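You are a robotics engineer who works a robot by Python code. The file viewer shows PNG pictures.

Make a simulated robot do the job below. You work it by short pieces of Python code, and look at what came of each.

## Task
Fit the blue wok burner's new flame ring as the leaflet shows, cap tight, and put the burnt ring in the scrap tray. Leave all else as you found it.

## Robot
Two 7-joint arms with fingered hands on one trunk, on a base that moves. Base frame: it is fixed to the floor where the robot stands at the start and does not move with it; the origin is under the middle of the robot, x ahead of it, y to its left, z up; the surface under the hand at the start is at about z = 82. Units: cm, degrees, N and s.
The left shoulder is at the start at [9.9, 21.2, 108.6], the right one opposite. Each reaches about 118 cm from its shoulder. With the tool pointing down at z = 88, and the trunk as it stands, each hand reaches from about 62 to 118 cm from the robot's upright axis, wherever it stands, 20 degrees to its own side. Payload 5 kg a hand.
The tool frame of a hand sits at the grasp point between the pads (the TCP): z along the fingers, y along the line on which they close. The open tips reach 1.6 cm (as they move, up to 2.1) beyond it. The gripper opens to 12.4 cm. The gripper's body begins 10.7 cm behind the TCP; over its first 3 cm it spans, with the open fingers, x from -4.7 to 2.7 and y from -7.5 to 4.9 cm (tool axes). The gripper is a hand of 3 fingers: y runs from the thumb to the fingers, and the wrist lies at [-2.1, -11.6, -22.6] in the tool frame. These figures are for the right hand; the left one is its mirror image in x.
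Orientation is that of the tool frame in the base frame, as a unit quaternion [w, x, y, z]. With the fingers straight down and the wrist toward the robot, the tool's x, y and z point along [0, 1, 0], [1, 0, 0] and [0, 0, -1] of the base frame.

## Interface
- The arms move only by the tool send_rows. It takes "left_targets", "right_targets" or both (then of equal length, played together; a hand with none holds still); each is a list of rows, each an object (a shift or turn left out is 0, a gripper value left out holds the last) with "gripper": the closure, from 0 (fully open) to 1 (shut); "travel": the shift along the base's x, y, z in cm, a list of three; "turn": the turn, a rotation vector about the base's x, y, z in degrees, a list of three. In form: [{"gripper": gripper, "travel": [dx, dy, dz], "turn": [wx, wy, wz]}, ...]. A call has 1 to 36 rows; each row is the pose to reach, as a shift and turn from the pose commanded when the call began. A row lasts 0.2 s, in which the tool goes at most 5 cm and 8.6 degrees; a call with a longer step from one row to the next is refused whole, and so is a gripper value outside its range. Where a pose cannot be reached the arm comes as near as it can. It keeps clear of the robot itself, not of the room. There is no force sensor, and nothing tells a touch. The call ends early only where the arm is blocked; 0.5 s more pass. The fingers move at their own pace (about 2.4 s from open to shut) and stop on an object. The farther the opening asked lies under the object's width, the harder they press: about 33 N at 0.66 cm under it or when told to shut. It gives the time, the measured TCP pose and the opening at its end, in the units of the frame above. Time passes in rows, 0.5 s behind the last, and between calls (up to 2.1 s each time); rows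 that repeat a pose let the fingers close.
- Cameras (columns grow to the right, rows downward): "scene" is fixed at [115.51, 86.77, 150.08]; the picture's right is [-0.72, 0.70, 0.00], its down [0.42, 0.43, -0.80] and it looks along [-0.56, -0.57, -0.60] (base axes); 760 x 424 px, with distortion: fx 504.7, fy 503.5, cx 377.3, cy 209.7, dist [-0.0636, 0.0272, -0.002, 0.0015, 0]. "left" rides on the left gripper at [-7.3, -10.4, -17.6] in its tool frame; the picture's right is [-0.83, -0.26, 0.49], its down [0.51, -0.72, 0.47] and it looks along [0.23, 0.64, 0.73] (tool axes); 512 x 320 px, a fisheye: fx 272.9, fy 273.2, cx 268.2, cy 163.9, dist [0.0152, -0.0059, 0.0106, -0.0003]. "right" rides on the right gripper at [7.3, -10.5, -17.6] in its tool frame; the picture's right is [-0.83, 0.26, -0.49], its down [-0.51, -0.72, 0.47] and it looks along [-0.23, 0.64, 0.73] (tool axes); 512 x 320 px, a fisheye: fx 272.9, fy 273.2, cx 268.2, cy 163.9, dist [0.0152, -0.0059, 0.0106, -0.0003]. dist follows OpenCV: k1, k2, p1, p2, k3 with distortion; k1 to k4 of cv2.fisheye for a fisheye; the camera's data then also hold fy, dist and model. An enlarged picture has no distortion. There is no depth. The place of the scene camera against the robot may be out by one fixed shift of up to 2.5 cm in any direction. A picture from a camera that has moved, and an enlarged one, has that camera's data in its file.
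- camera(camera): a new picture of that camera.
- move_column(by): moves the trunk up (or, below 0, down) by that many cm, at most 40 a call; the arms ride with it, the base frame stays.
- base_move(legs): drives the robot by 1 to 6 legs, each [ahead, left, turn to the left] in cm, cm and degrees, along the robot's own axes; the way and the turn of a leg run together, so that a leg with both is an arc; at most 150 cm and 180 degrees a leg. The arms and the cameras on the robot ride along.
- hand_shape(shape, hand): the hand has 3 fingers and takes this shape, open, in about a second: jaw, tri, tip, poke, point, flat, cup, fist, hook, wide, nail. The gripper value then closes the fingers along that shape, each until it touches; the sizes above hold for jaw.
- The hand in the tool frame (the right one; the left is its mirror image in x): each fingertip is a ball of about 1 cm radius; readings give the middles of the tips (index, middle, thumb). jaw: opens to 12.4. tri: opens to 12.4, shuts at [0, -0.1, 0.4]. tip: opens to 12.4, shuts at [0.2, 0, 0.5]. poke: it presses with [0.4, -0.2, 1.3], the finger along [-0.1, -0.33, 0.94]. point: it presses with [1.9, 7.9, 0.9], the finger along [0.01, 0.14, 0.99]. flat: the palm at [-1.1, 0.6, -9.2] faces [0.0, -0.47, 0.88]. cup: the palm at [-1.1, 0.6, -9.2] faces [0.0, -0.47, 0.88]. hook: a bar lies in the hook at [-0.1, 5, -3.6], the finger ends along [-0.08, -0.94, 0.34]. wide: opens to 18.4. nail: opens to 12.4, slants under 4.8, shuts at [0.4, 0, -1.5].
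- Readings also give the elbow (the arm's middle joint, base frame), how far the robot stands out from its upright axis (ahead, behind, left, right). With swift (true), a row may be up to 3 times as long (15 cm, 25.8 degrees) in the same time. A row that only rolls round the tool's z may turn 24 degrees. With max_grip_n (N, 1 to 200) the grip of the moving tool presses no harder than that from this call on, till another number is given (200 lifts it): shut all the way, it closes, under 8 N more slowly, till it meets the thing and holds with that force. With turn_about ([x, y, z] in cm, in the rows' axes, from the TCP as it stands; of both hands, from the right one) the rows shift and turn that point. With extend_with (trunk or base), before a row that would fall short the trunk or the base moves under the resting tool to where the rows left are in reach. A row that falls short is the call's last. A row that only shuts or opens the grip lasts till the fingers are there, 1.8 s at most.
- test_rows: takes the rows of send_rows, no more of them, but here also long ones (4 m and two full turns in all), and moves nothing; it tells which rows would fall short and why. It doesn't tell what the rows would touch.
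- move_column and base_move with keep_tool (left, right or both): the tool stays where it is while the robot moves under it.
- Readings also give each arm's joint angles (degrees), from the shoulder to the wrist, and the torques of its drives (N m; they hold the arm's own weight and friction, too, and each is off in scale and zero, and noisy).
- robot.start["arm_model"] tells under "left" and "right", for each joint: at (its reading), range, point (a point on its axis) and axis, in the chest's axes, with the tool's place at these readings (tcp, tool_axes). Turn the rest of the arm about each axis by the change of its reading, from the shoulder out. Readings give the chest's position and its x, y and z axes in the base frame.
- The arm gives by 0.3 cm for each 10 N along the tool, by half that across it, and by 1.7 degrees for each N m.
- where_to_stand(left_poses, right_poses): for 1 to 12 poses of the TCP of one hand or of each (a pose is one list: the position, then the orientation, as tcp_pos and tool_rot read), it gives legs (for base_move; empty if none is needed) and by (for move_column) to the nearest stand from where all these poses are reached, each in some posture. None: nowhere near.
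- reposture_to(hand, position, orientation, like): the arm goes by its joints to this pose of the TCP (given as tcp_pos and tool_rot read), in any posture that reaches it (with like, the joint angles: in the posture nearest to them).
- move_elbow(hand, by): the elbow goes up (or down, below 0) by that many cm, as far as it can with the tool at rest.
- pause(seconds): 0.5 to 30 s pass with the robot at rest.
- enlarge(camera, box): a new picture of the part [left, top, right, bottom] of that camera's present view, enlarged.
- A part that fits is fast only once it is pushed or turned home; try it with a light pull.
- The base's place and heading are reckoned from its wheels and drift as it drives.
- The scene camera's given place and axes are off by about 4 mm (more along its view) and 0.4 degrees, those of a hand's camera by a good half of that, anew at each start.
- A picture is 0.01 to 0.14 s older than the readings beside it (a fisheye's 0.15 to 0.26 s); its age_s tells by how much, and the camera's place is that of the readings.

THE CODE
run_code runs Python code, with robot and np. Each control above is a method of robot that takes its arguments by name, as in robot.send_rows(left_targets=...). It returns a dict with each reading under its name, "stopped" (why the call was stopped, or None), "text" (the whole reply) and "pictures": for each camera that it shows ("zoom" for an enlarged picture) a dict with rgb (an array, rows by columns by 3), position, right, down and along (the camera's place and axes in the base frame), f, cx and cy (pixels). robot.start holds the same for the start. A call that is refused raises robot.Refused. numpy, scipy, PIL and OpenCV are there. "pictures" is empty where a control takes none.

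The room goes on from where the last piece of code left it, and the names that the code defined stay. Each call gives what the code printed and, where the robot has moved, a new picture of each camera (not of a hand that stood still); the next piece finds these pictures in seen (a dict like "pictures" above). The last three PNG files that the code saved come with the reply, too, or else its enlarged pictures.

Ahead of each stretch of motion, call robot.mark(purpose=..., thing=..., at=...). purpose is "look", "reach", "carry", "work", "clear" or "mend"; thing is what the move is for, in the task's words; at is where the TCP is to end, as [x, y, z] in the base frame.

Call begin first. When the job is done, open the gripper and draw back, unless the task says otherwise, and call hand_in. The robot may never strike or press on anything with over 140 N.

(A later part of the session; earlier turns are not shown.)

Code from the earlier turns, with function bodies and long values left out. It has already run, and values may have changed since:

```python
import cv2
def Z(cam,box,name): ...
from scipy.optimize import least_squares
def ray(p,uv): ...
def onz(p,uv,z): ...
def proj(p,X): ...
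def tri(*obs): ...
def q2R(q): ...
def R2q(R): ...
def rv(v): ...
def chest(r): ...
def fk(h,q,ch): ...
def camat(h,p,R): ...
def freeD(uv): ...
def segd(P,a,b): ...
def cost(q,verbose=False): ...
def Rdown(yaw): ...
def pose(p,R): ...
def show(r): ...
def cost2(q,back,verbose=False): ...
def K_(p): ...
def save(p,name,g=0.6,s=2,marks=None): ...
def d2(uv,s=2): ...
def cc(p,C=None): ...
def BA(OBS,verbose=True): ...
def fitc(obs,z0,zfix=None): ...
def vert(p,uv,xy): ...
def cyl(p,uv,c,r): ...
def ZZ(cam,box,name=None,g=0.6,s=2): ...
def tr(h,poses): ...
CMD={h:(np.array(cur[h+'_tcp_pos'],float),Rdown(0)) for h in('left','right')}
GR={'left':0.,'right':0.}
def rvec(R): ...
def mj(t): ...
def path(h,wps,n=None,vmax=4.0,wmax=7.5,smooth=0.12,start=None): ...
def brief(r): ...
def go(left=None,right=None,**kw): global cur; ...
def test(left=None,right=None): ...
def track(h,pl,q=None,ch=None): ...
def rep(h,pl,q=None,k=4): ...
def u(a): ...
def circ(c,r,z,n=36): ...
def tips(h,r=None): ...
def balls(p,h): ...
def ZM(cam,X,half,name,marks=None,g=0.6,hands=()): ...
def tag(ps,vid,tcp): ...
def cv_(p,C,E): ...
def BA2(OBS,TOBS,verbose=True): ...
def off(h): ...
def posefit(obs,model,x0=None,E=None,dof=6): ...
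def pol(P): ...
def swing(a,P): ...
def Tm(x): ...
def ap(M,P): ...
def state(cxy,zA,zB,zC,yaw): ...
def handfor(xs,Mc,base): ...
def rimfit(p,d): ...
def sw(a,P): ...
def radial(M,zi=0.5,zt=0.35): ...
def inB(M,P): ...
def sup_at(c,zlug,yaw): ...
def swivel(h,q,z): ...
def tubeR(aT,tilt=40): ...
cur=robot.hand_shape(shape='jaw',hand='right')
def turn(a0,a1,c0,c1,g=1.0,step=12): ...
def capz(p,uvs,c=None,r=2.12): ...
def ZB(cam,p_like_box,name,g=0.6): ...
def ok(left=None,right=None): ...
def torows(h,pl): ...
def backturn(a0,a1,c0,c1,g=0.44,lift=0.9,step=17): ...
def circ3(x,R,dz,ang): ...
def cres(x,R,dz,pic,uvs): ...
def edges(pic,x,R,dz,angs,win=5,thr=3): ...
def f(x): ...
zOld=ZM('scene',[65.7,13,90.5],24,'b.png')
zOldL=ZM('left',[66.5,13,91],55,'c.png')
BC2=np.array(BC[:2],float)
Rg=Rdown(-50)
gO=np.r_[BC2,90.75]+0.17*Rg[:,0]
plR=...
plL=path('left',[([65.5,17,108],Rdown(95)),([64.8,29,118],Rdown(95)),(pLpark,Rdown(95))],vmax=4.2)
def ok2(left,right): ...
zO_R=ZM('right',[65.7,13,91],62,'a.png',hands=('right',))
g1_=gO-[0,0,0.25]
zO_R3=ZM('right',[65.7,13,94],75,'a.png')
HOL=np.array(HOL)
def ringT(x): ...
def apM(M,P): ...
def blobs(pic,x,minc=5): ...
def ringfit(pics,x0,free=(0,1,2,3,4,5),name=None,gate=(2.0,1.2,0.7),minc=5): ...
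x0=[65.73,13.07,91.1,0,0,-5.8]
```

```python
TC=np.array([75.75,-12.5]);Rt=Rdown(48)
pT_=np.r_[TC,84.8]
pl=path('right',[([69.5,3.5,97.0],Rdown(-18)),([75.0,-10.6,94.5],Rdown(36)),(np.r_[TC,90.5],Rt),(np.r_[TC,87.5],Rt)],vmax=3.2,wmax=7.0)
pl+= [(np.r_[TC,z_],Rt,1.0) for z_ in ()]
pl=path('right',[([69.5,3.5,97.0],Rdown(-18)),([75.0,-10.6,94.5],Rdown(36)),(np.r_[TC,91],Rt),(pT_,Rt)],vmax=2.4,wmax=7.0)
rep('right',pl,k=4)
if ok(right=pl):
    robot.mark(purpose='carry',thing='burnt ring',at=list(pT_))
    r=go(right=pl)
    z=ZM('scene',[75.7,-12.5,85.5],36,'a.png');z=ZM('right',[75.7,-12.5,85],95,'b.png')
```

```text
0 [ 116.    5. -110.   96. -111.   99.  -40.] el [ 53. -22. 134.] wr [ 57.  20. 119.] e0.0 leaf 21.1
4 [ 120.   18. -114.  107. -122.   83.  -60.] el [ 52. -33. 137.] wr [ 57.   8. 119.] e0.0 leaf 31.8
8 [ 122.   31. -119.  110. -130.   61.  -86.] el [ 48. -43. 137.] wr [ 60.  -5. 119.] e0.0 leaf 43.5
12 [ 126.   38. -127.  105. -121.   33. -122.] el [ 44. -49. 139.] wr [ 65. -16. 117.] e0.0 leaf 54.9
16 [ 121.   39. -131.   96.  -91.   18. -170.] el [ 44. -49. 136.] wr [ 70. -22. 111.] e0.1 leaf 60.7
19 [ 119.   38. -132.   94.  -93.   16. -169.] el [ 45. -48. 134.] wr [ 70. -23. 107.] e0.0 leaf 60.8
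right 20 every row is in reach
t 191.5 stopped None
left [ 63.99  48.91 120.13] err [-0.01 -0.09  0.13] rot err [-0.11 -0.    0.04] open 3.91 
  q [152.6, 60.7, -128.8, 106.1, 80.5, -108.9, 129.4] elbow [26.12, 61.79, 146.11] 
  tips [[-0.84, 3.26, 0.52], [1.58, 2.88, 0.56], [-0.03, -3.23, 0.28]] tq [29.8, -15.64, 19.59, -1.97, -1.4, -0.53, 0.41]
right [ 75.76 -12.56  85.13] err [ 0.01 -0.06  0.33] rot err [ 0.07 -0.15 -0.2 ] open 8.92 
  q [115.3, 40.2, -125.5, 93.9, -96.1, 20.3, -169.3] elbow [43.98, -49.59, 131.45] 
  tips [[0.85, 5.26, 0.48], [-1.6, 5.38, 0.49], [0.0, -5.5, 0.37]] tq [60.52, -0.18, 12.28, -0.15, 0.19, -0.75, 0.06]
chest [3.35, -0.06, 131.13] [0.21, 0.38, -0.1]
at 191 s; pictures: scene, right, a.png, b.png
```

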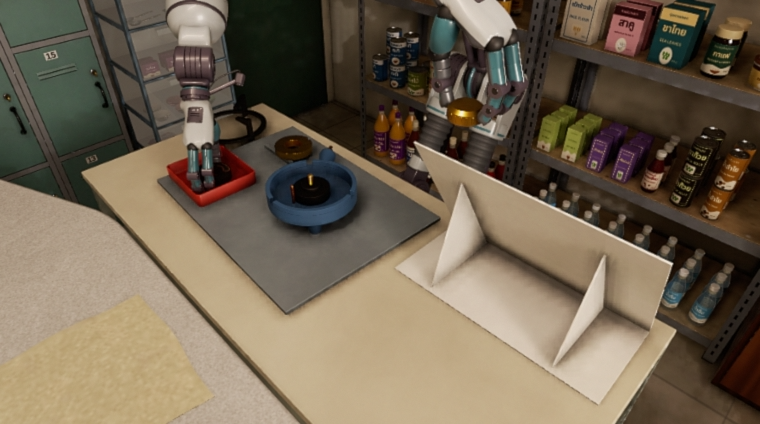

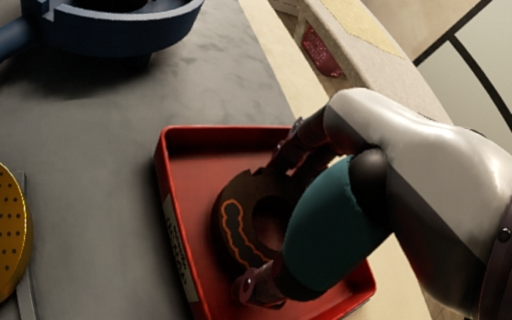

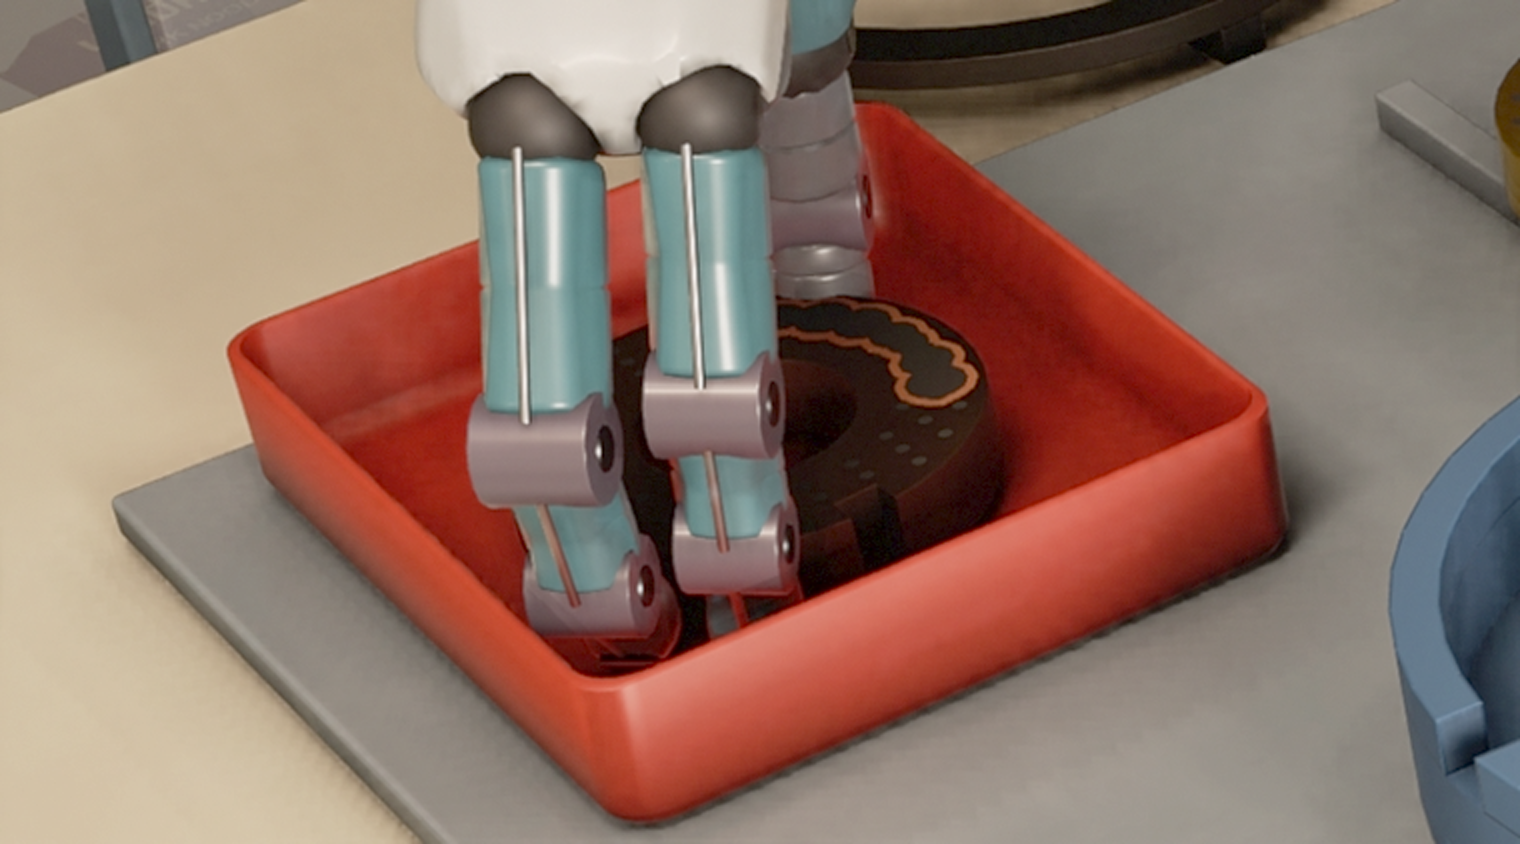

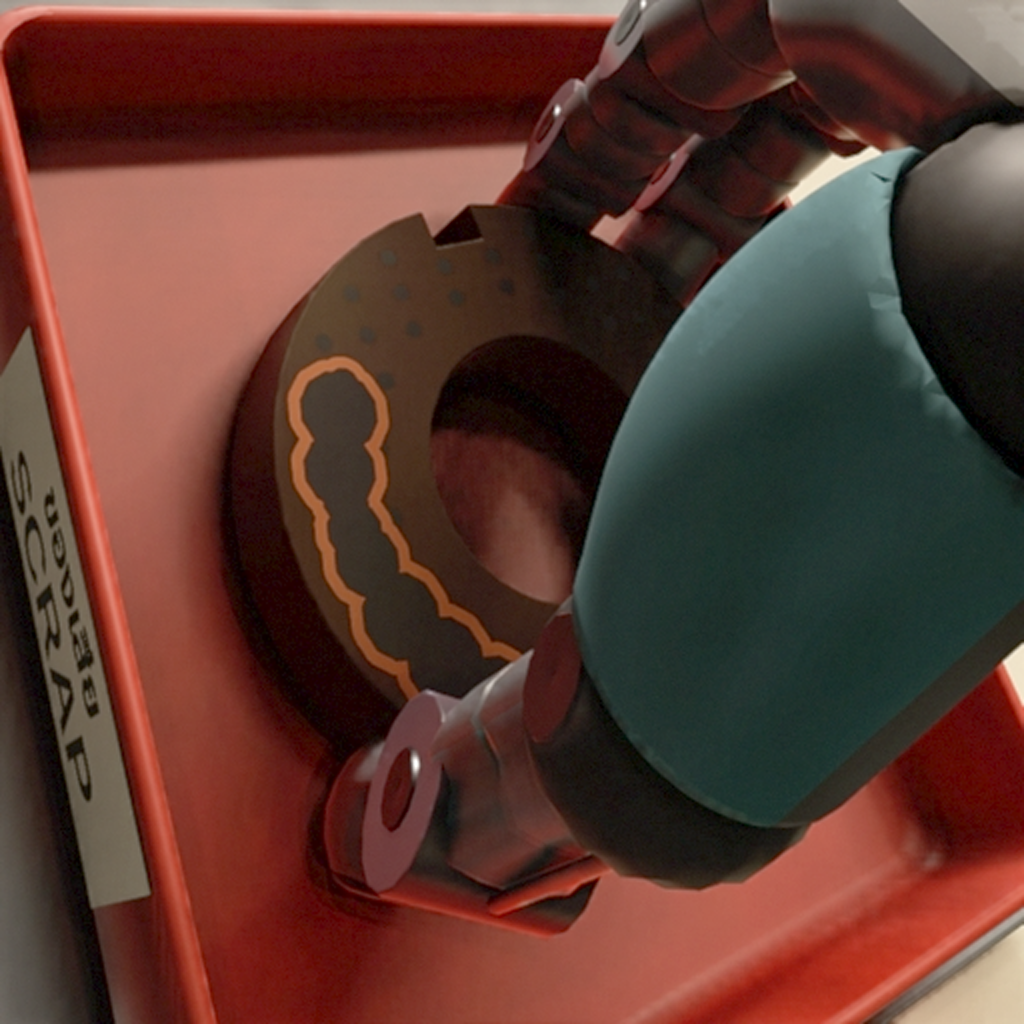

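```python
zN=ZM('scene',[54.2,-9.1,85.5],20,'c.png')
xN=ringfit([zN],[54.1,-9.2,85.9,0,0,173.9],free=(0,1,5),name=['a.png'],minc=3,gate=(3,2,1))
zHub=ZM('scene',[65.7,13,90.5],24,'b.png')
```

```text
ring [ 54.17  -9.17  85.9    0.     0.   173.9 ] n [64] rms 0.019
at 191 s; pictures: c.png, a.png, b.png
```

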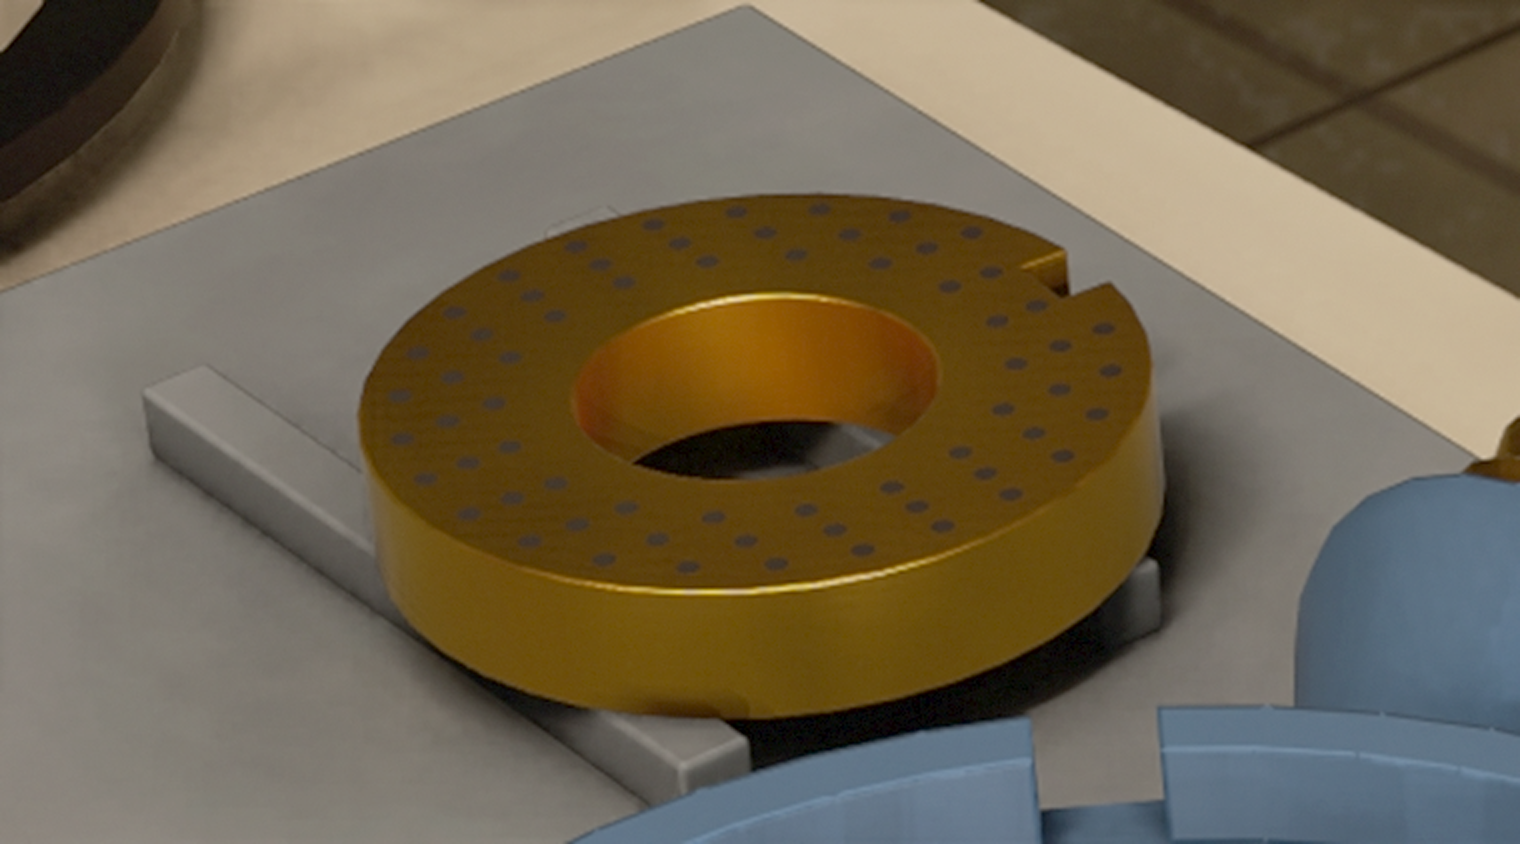

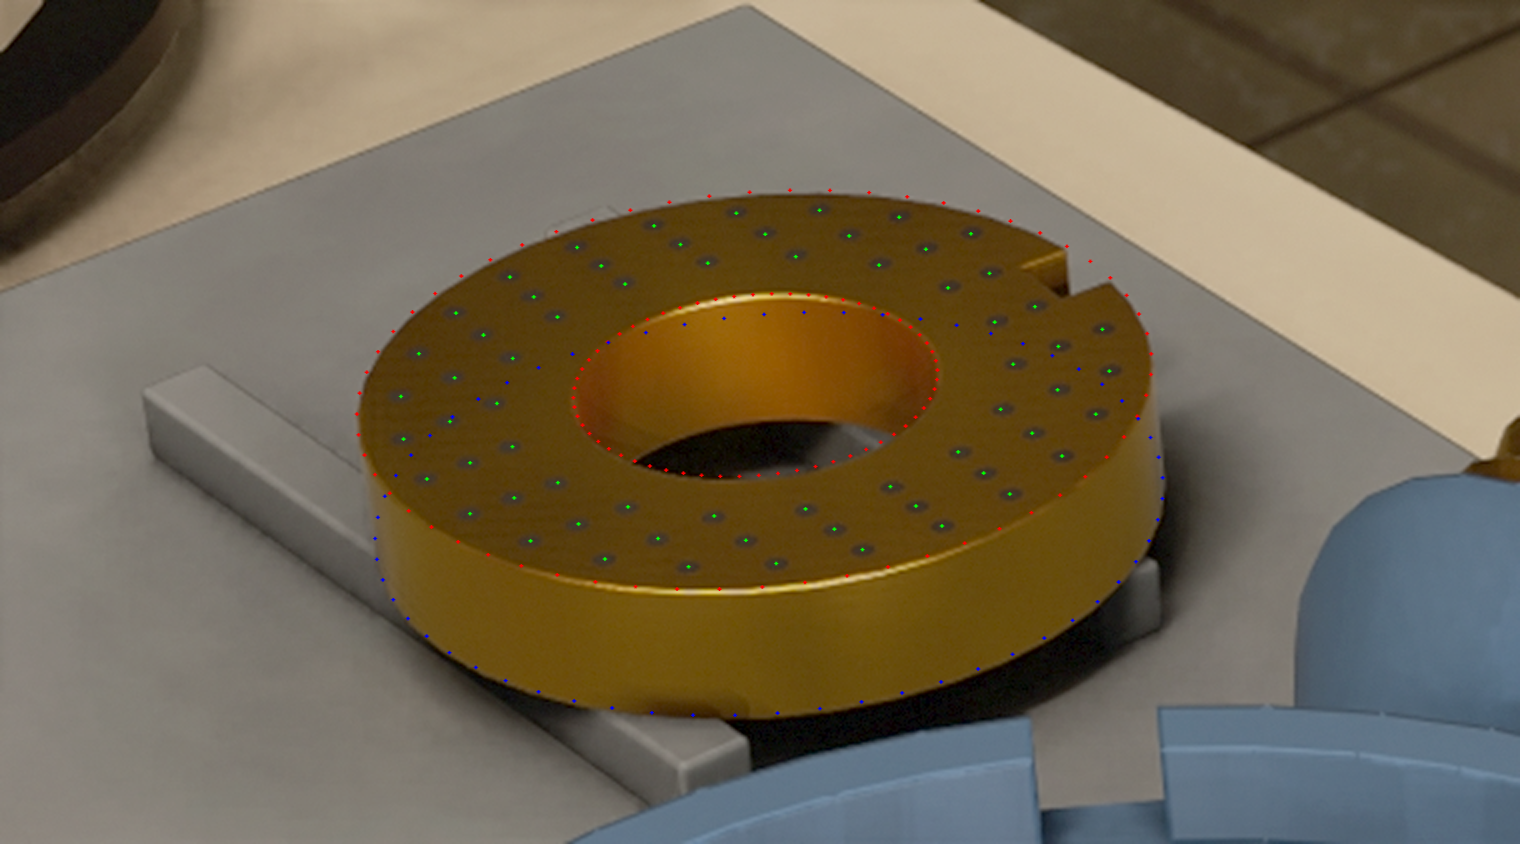

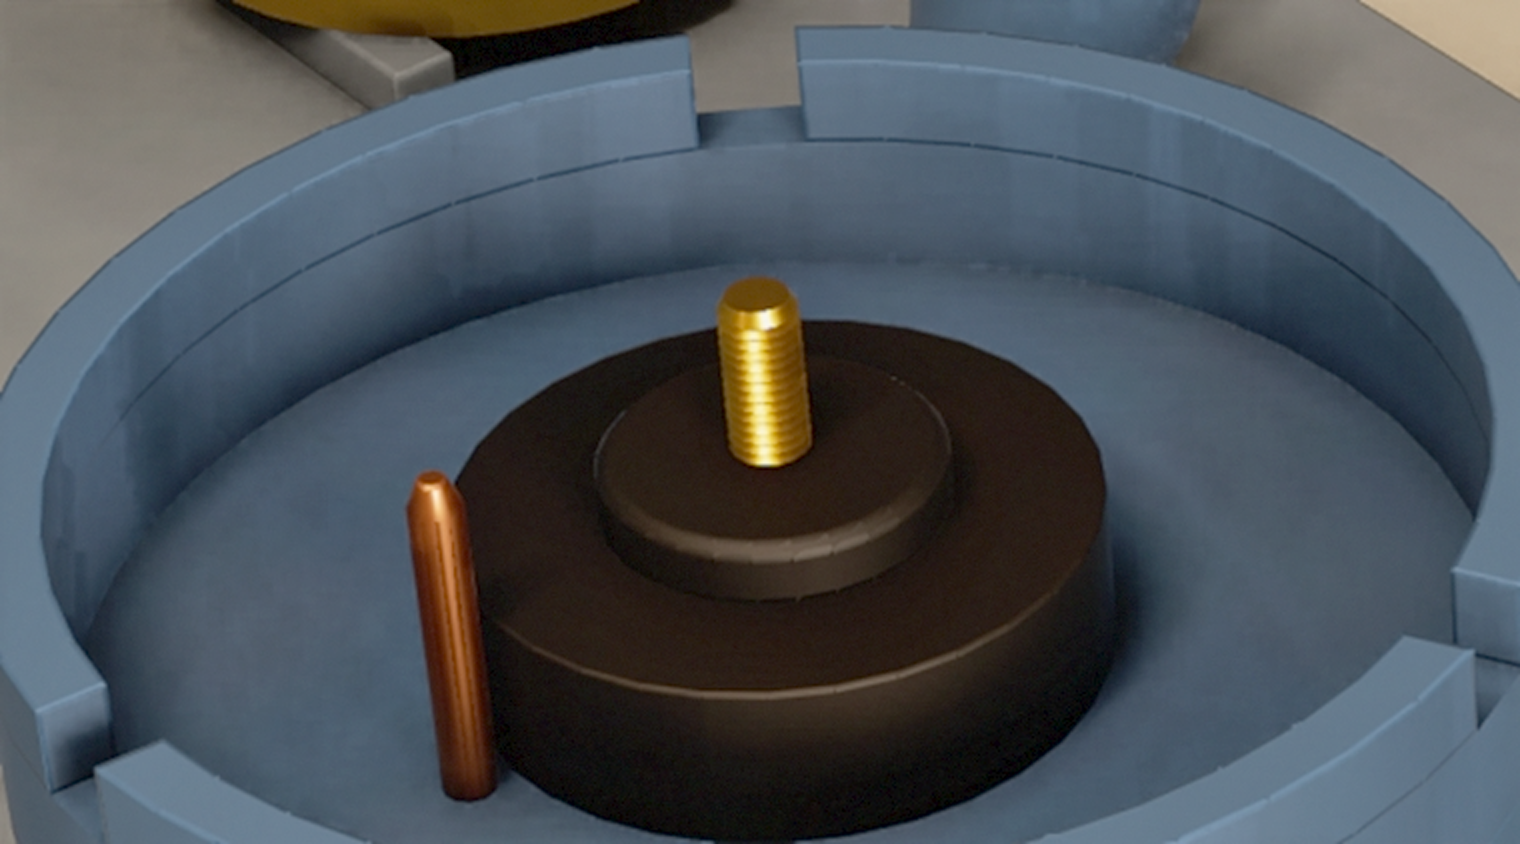

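```python
NCn=np.array([54.28,-9.0])
print(onz(cc(zN),d2([(143,393),(205,366),(680,765),(748,738),(547,232),(610,206),(1158,563)]),84.2)[:,:2]-NCn)
yN=30;Rn=Rdown(yN);gN=np.r_[NCn,85.5]+0.12*Rn[:,0]
for t in ([0.9,6.4],[-1.6,6.4],[0,-6.6],[0.85,5.3],[-1.6,5.4],[0,-5.5]): print(t,(gN+Rn@np.r_[t,0])[:2]-NCn)
p0=CMD['right'][0];GRs=GR['right'];GR['right']=0.15
plN=[(p0,Rt,0.15)]+path('right',[(np.r_[TC,90.5],Rt,0.15),([72,-12,93.5],Rdown(44),0.12),(gN+[2.5,0,7.5],Rdown(yN+1),0.1),(gN+[0,0,4.0],Rn,0.1),(gN,Rn,0.1)],vmax=2.8)
GR['right']=GRs
q=rep('right',plN,k=3);ok(right=plN)
pl2=path('right',[(gN+[0,0,5],Rdown(yN-2)),(gN+[2,3,11],Rdown(yN-50)),(np.r_[BC2,97]-[2,4,0],Rdown(yN-140)),(np.r_[BC2,96],Rdown(yN-180))],start=(gN,Rn))
rep('right',pl2,q=q,k=4)
```

```text
[[ 3.81 -7.86]
 [ 2.88 -7.87]
 [ 4.29  3.9 ]
 [ 3.35  3.99]
 [-2.19 -7.62]
 [-3.17 -7.6 ]
 [-2.62  4.28]]
[0.9, 6.4] [5.03 4.08]
[-1.6, 6.4] [6.28 1.92]
[0, -6.6] [-5.78 -3.2 ]
[0.85, 5.3] [4.1  3.49]
[-1.6, 5.4] [5.42 1.42]
[0, -5.5] [-4.82 -2.65]
0 [ 115.   40. -126.   93.  -95.   20. -170.] el [ 44. -49. 132.] wr [ 70. -23. 107.] e0.0 leaf 60.7
3 [ 122.   40. -129.   97.  -93.   21. -168.] el [ 43. -50. 136.] wr [ 69. -22. 112.] e0.0 leaf 60.6
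6 [ 124.   45. -126.  109. -113.   28. -144.] el [ 40. -53. 137.] wr [ 63. -21. 116.] e0.0 leaf 59.0
9 [ 119.   50. -121.  122. -131.   40. -123.] el [ 38. -56. 134.] wr [ 54. -19. 116.] e0.0 leaf 57.0
12 [ 114.   51. -119.  131. -144.   50. -109.] el [ 38. -57. 130.] wr [ 47. -17. 114.] e0.0 leaf 56.3
15 [ 107.   51. -119.  129. -152.   51. -105.] el [ 38. -56. 127.] wr [ 45. -17. 108.] e0.0 leaf 55.8
16 [ 107.   51. -119.  129. -153.   51. -105.] el [ 38. -56. 126.] wr [ 45. -17. 108.] e0.0 leaf 55.8
right 17 every row is in reach
0 [ 108.   51. -119.  130. -152.   51. -105.] el [ 38. -56. 127.] wr [ 45. -16. 109.] e0.0 leaf 55.8
4 [ 110.   46. -113.  134. -145.   72.  -86.] el [ 41. -54. 129.] wr [ 44. -11. 116.] e0.0 leaf 52.3
8 [ 109.   36. -105.  131. -134.   96.  -61.] el [ 46. -47. 128.] wr [ 45.  -3. 119.] e0.0 leaf 45.1
12 [ 105.   24.  -99.  118. -121.  113.  -37.] el [ 50. -37. 126.] wr [ 50.   7. 119.] e0.0 leaf 34.5
16 [ 111.   12. -104.  101. -100.  113.  -12.] el [ 53. -28. 130.] wr [ 57.  15. 119.] e0.0 leaf 25.2
20 [ 111.    4. -104.   82.  -83.  113.    8.] el [ 53. -21. 130.] wr [ 65.  20. 119.] e0.0 leaf 20.8
24 [ 108.    0. -101.   68.  -72.  112.   29.] el [ 53. -18. 127.] wr [ 72.  21. 119.] e0.0 leaf 22.5
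27 [106.  -1. -99.  64. -68. 110.  37.] el [ 53. -17. 126.] wr [ 75.  21. 119.] e0.0 leaf 23.9
at 191 s; pictures: scene
```

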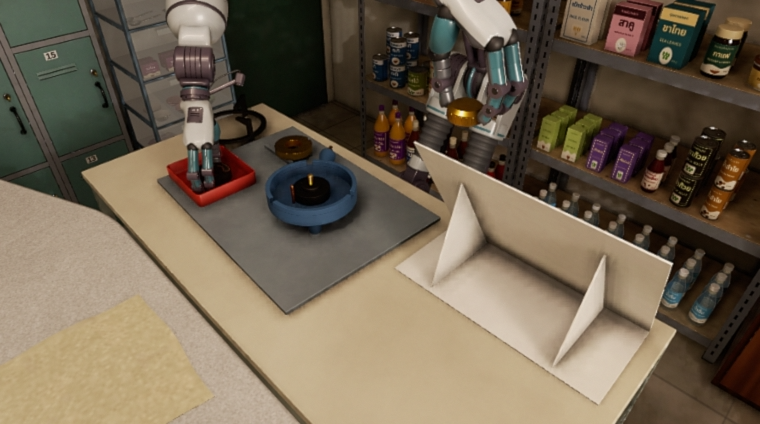

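```python
gN=np.r_[NCn,85.68]+0.12*Rn[:,0]
robot.mark(purpose='clear',thing='burnt ring',at=list(np.r_[TC,90.5]))
r=go(right=[(p0+[0,0,0.1],Rt,0.15)])
robot.mark(purpose='reach',thing='new flame ring',at=list(gN))
r=go(right=path('right',[(np.r_[TC,90.8],Rt,0.15),([72,-12,93.5],Rdown(44),0.12),(gN+[2.5,0,7.0],Rdown(yN+1),0.1),(gN+[0,0,3.0],Rn,0.1)],vmax=2.8))
zN_R=ZM('right',[54.3,-9,86],62,'c.png')
xNr=ringfit([zN_R],[54.28,-9.0,86.05,0,0,173.9],name=['a.png'],gate=(3,2,1))
xNr3=ringfit([zN_R],xNr*[1,1,1,0,0,1],free=(0,1,2,5))
z=ZM('scene',[66,-11,85.5],52,'b.png')
```

```text
t 192.1 stopped None
left [ 63.98  48.91 120.11] err [-0.02 -0.09  0.11] rot err [-0.11 -0.    0.04] open 3.91 
  q [152.6, 60.7, -128.8, 106.1, 80.5, -108.9, 129.4] elbow [26.27, 61.58, 146.13] 
  tips [[-0.82, 3.24, 0.42], [1.58, 2.88, 0.56], [-0.03, -3.23, 0.28]] tq [31.1, -16.96, 20.48, -1.86, -1.49, -0.68, 0.38]
right [ 75.74 -12.59  85.09] err [-0.01 -0.09  0.19] rot err [ 0.17 -0.19 -0.35] open 9.29 
  q [115.2, 40.2, -125.6, 93.9, -96.3, 20.2, -169.1] elbow [43.67, -49.85, 131.11] 
  tips [[0.89, 5.42, 0.51], [-1.6, 5.38, 0.49], [0.0, -5.76, 0.42]] tq [60.72, -2.74, 11.92, -0.77, 0.09, -0.71, -0.02]
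chest [3.34, -0.05, 131.12] [0.21, 0.38, -0.1]
t 195.6 stopped None
left [ 64.02  48.94 120.11] err [ 0.02 -0.06  0.11] rot err [-0.23 -0.01  0.04] open 3.91 
  q [152.7, 60.8, -128.7, 106.2, 80.5, -109.1, 129.3] elbow [25.81, 61.44, 145.91] 
  tips [[-0.82, 3.24, 0.42], [1.58, 2.88, 0.56], [-0.03, -3.23, 0.28]] tq [30.34, -16.45, 19.35, -2.04, -1.39, -0.66, 0.3]
right [54.07 -8.88 88.86] err [-0.15  0.02  0.18] rot err [ 0.08 -0.31 -0.  ] open 11.29 
  q [109.7, 51.8, -118.1, 131.7, -149.1, 52.2, -106.5] elbow [37.52, -56.83, 128.05] 
  tips [[0.95, 6.45, 0.54], [-1.64, 6.51, 0.54], [-0.05, -6.68, 0.41]] tq [45.98, 0.7, 12.05, 6.59, -0.46, -0.49, -0.07]
chest [3.55, 0.05, 131.06] [0.21, 0.38, -0.1]
ring [ 54.04  -9.21  86.02  -0.13   0.23 173.88] n [39] rms 0.009
ring [ 54.06  -9.21  85.99  -0.     0.   173.91] n [39] rms 0.009
at 196 s; pictures: scene, right, c.png, a.png, b.png
```

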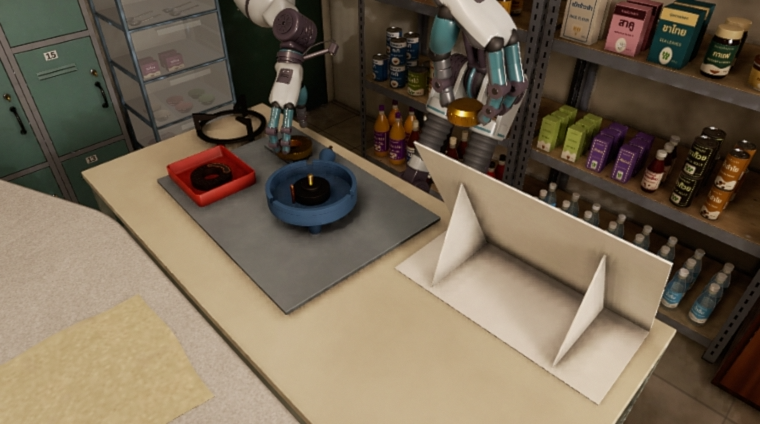

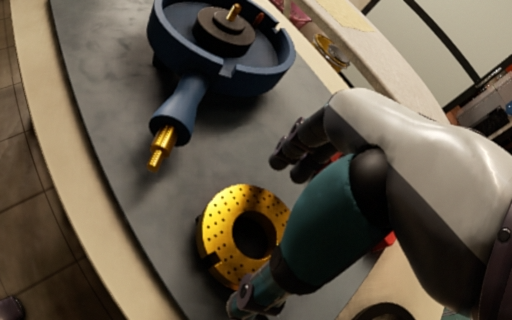

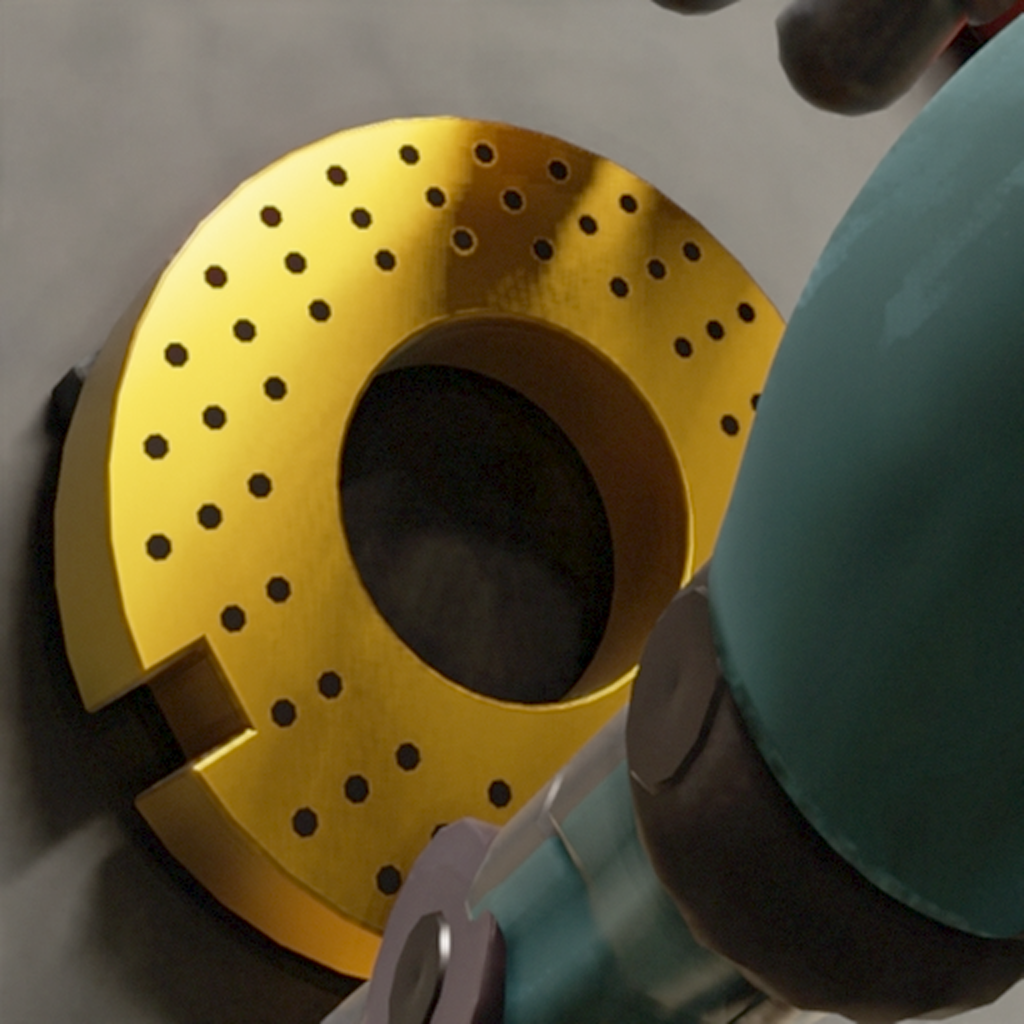

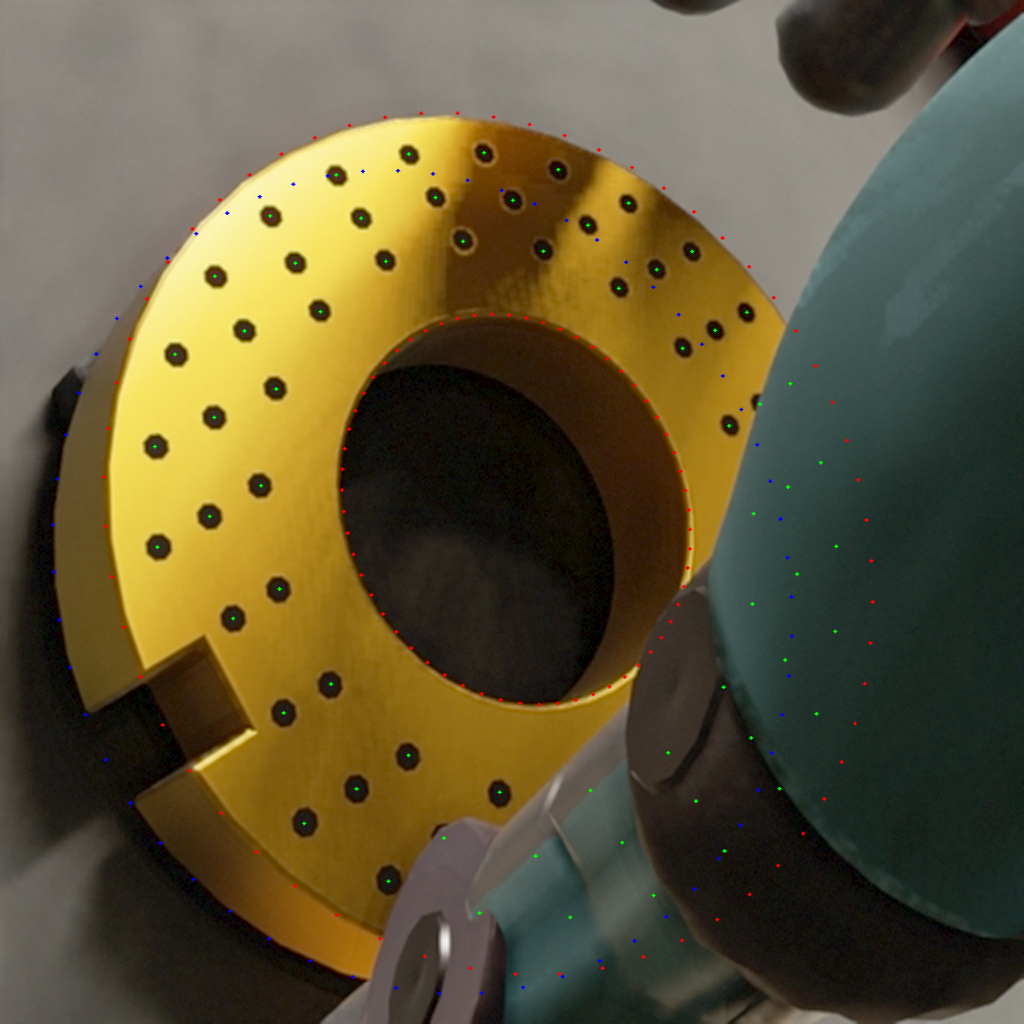

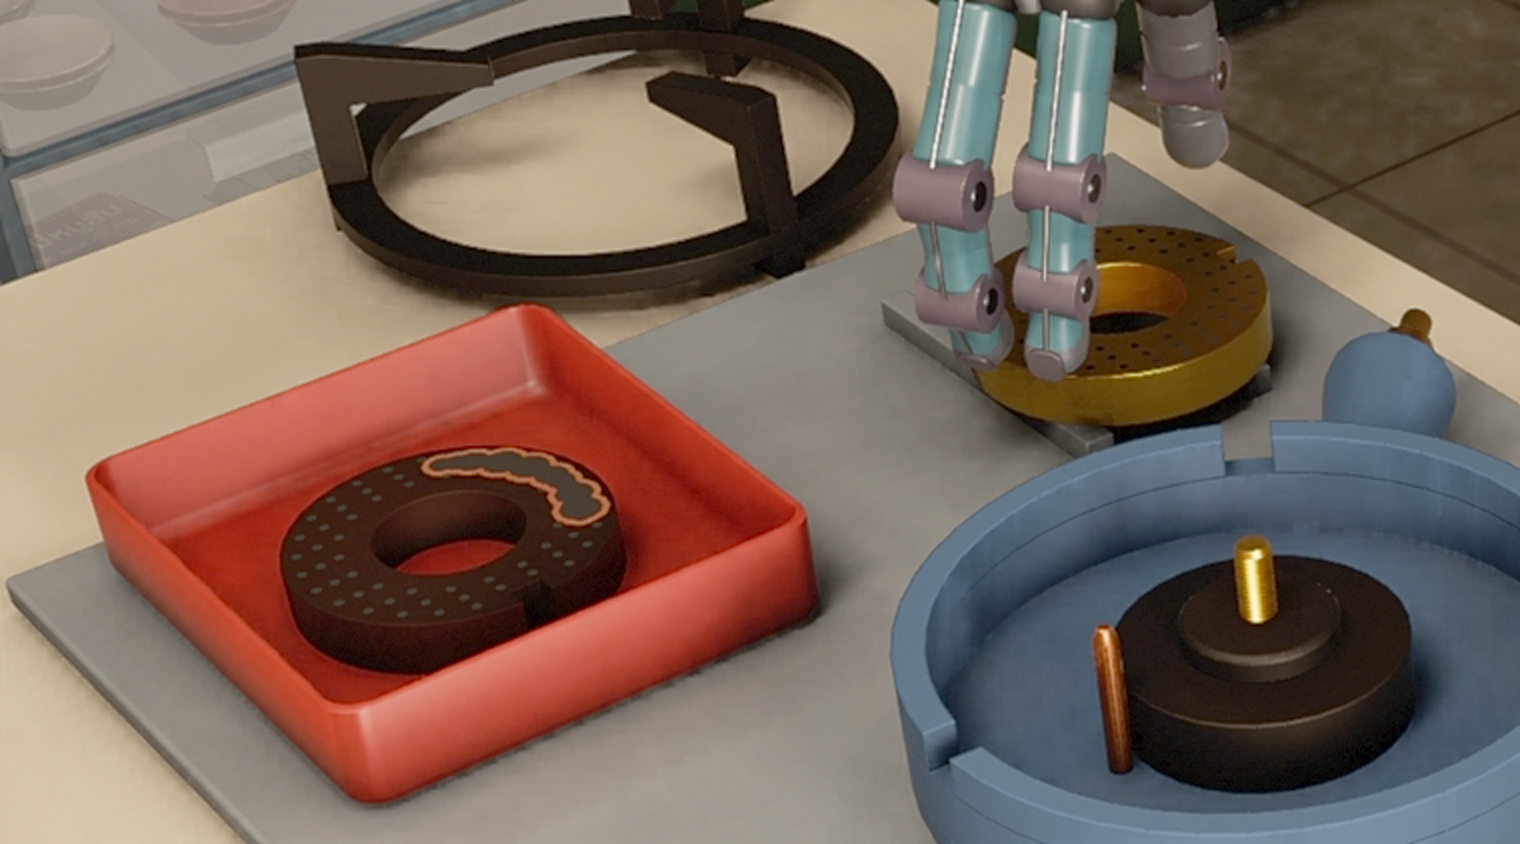

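```python
gN=np.array([53.95,-9.06,85.6])
robot.mark(purpose='reach',thing='new flame ring',at=list(gN))
pl=path('right',[(gN,Rn,0.14)],vmax=1.2)+[(gN,Rn,1.0)]*3
r=go(right=pl)
zN_R2=ZM('right',[54.1,-9.2,86],66,'c.png')
xNg=ringfit([zN_R2],xNr,gate=(3,2,1))
if cur['right_opening']>8.3:
    up=gN+[0,0,4]
    robot.mark(purpose='carry',thing='new flame ring',at=list(up))
    r=go(right=path('right',[(up,Rn)],vmax=1.5))
    zN_R3=ZM('right',xNg[:3]+[0,0,4],66,'c.png')
    xNl=ringfit([zN_R3],xNg+[0,0,4,0,0,0],name=['a.png'],gate=(3,2,1))
    z=ZM('scene',[54.2,-9.1,87.5],28,'b.png')
```

```text
t 198.8 stopped None
left [ 64.02  48.94 120.1 ] err [ 0.02 -0.06  0.1 ] rot err [-0.23 -0.01  0.04] open 3.91 
  q [152.7, 60.8, -128.7, 106.2, 80.5, -109.0, 129.4] elbow [26.12, 61.29, 145.95] 
  tips [[-0.82, 3.24, 0.42], [1.58, 2.88, 0.56], [-0.03, -3.23, 0.28]] tq [31.13, -16.73, 20.51, -1.78, -1.62, -0.75, 0.34]
right [54.03 -9.05 85.87] err [0.08 0.01 0.27] rot err [-0.16 -0.04 -0.  ] open 9.04 
  q [107.2, 51.0, -119.4, 130.0, -152.9, 51.0, -104.9] elbow [37.56, -56.51, 126.74] 
  tips [[0.85, 5.42, 0.53], [-1.57, 5.4, 0.5], [0.05, -5.35, 0.31]] tq [45.63, 1.22, 11.31, 7.03, -0.7, -0.41, 0.16]
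chest [3.53, 0.05, 131.1] [0.21, 0.38, -0.1]
ring [ 53.99  -9.28  86.15  -0.14   0.26 173.52] n [30] rms 0.012
t 200.3 stopped None
left [ 64.02  48.93 120.1 ] err [ 0.02 -0.07  0.1 ] rot err [-0.23 -0.01  0.04] open 3.91 
  q [152.7, 60.8, -128.7, 106.2, 80.5, -109.0, 129.3] elbow [25.91, 61.6, 146.02] 
  tips [[-0.82, 3.24, 0.42], [1.58, 2.88, 0.56], [-0.03, -3.23, 0.28]] tq [30.45, -15.61, 20.4, -2.14, -1.43, -0.62, 0.35]
right [53.93 -9.09 89.7 ] err [-0.02 -0.03  0.1 ] rot err [-0.11 -0.2  -0.  ] open 9.04 
  q [110.8, 52.2, -118.2, 132.5, -147.8, 52.4, -107.0] elbow [37.2, -57.15, 128.87] 
  tips [[0.85, 5.42, 0.53], [-1.57, 5.4, 0.5], [0.05, -5.35, 0.31]] tq [48.27, 0.59, 12.98, 6.58, -0.74, -0.68, 0.0]
chest [3.54, 0.04, 131.1] [0.21, 0.38, -0.1]
ring [ 54.04  -9.26  89.93  -0.38  -0.41 173.41] n [27] rms 0.019
at 200 s; pictures: scene, right, c.png, a.png, b.png
```

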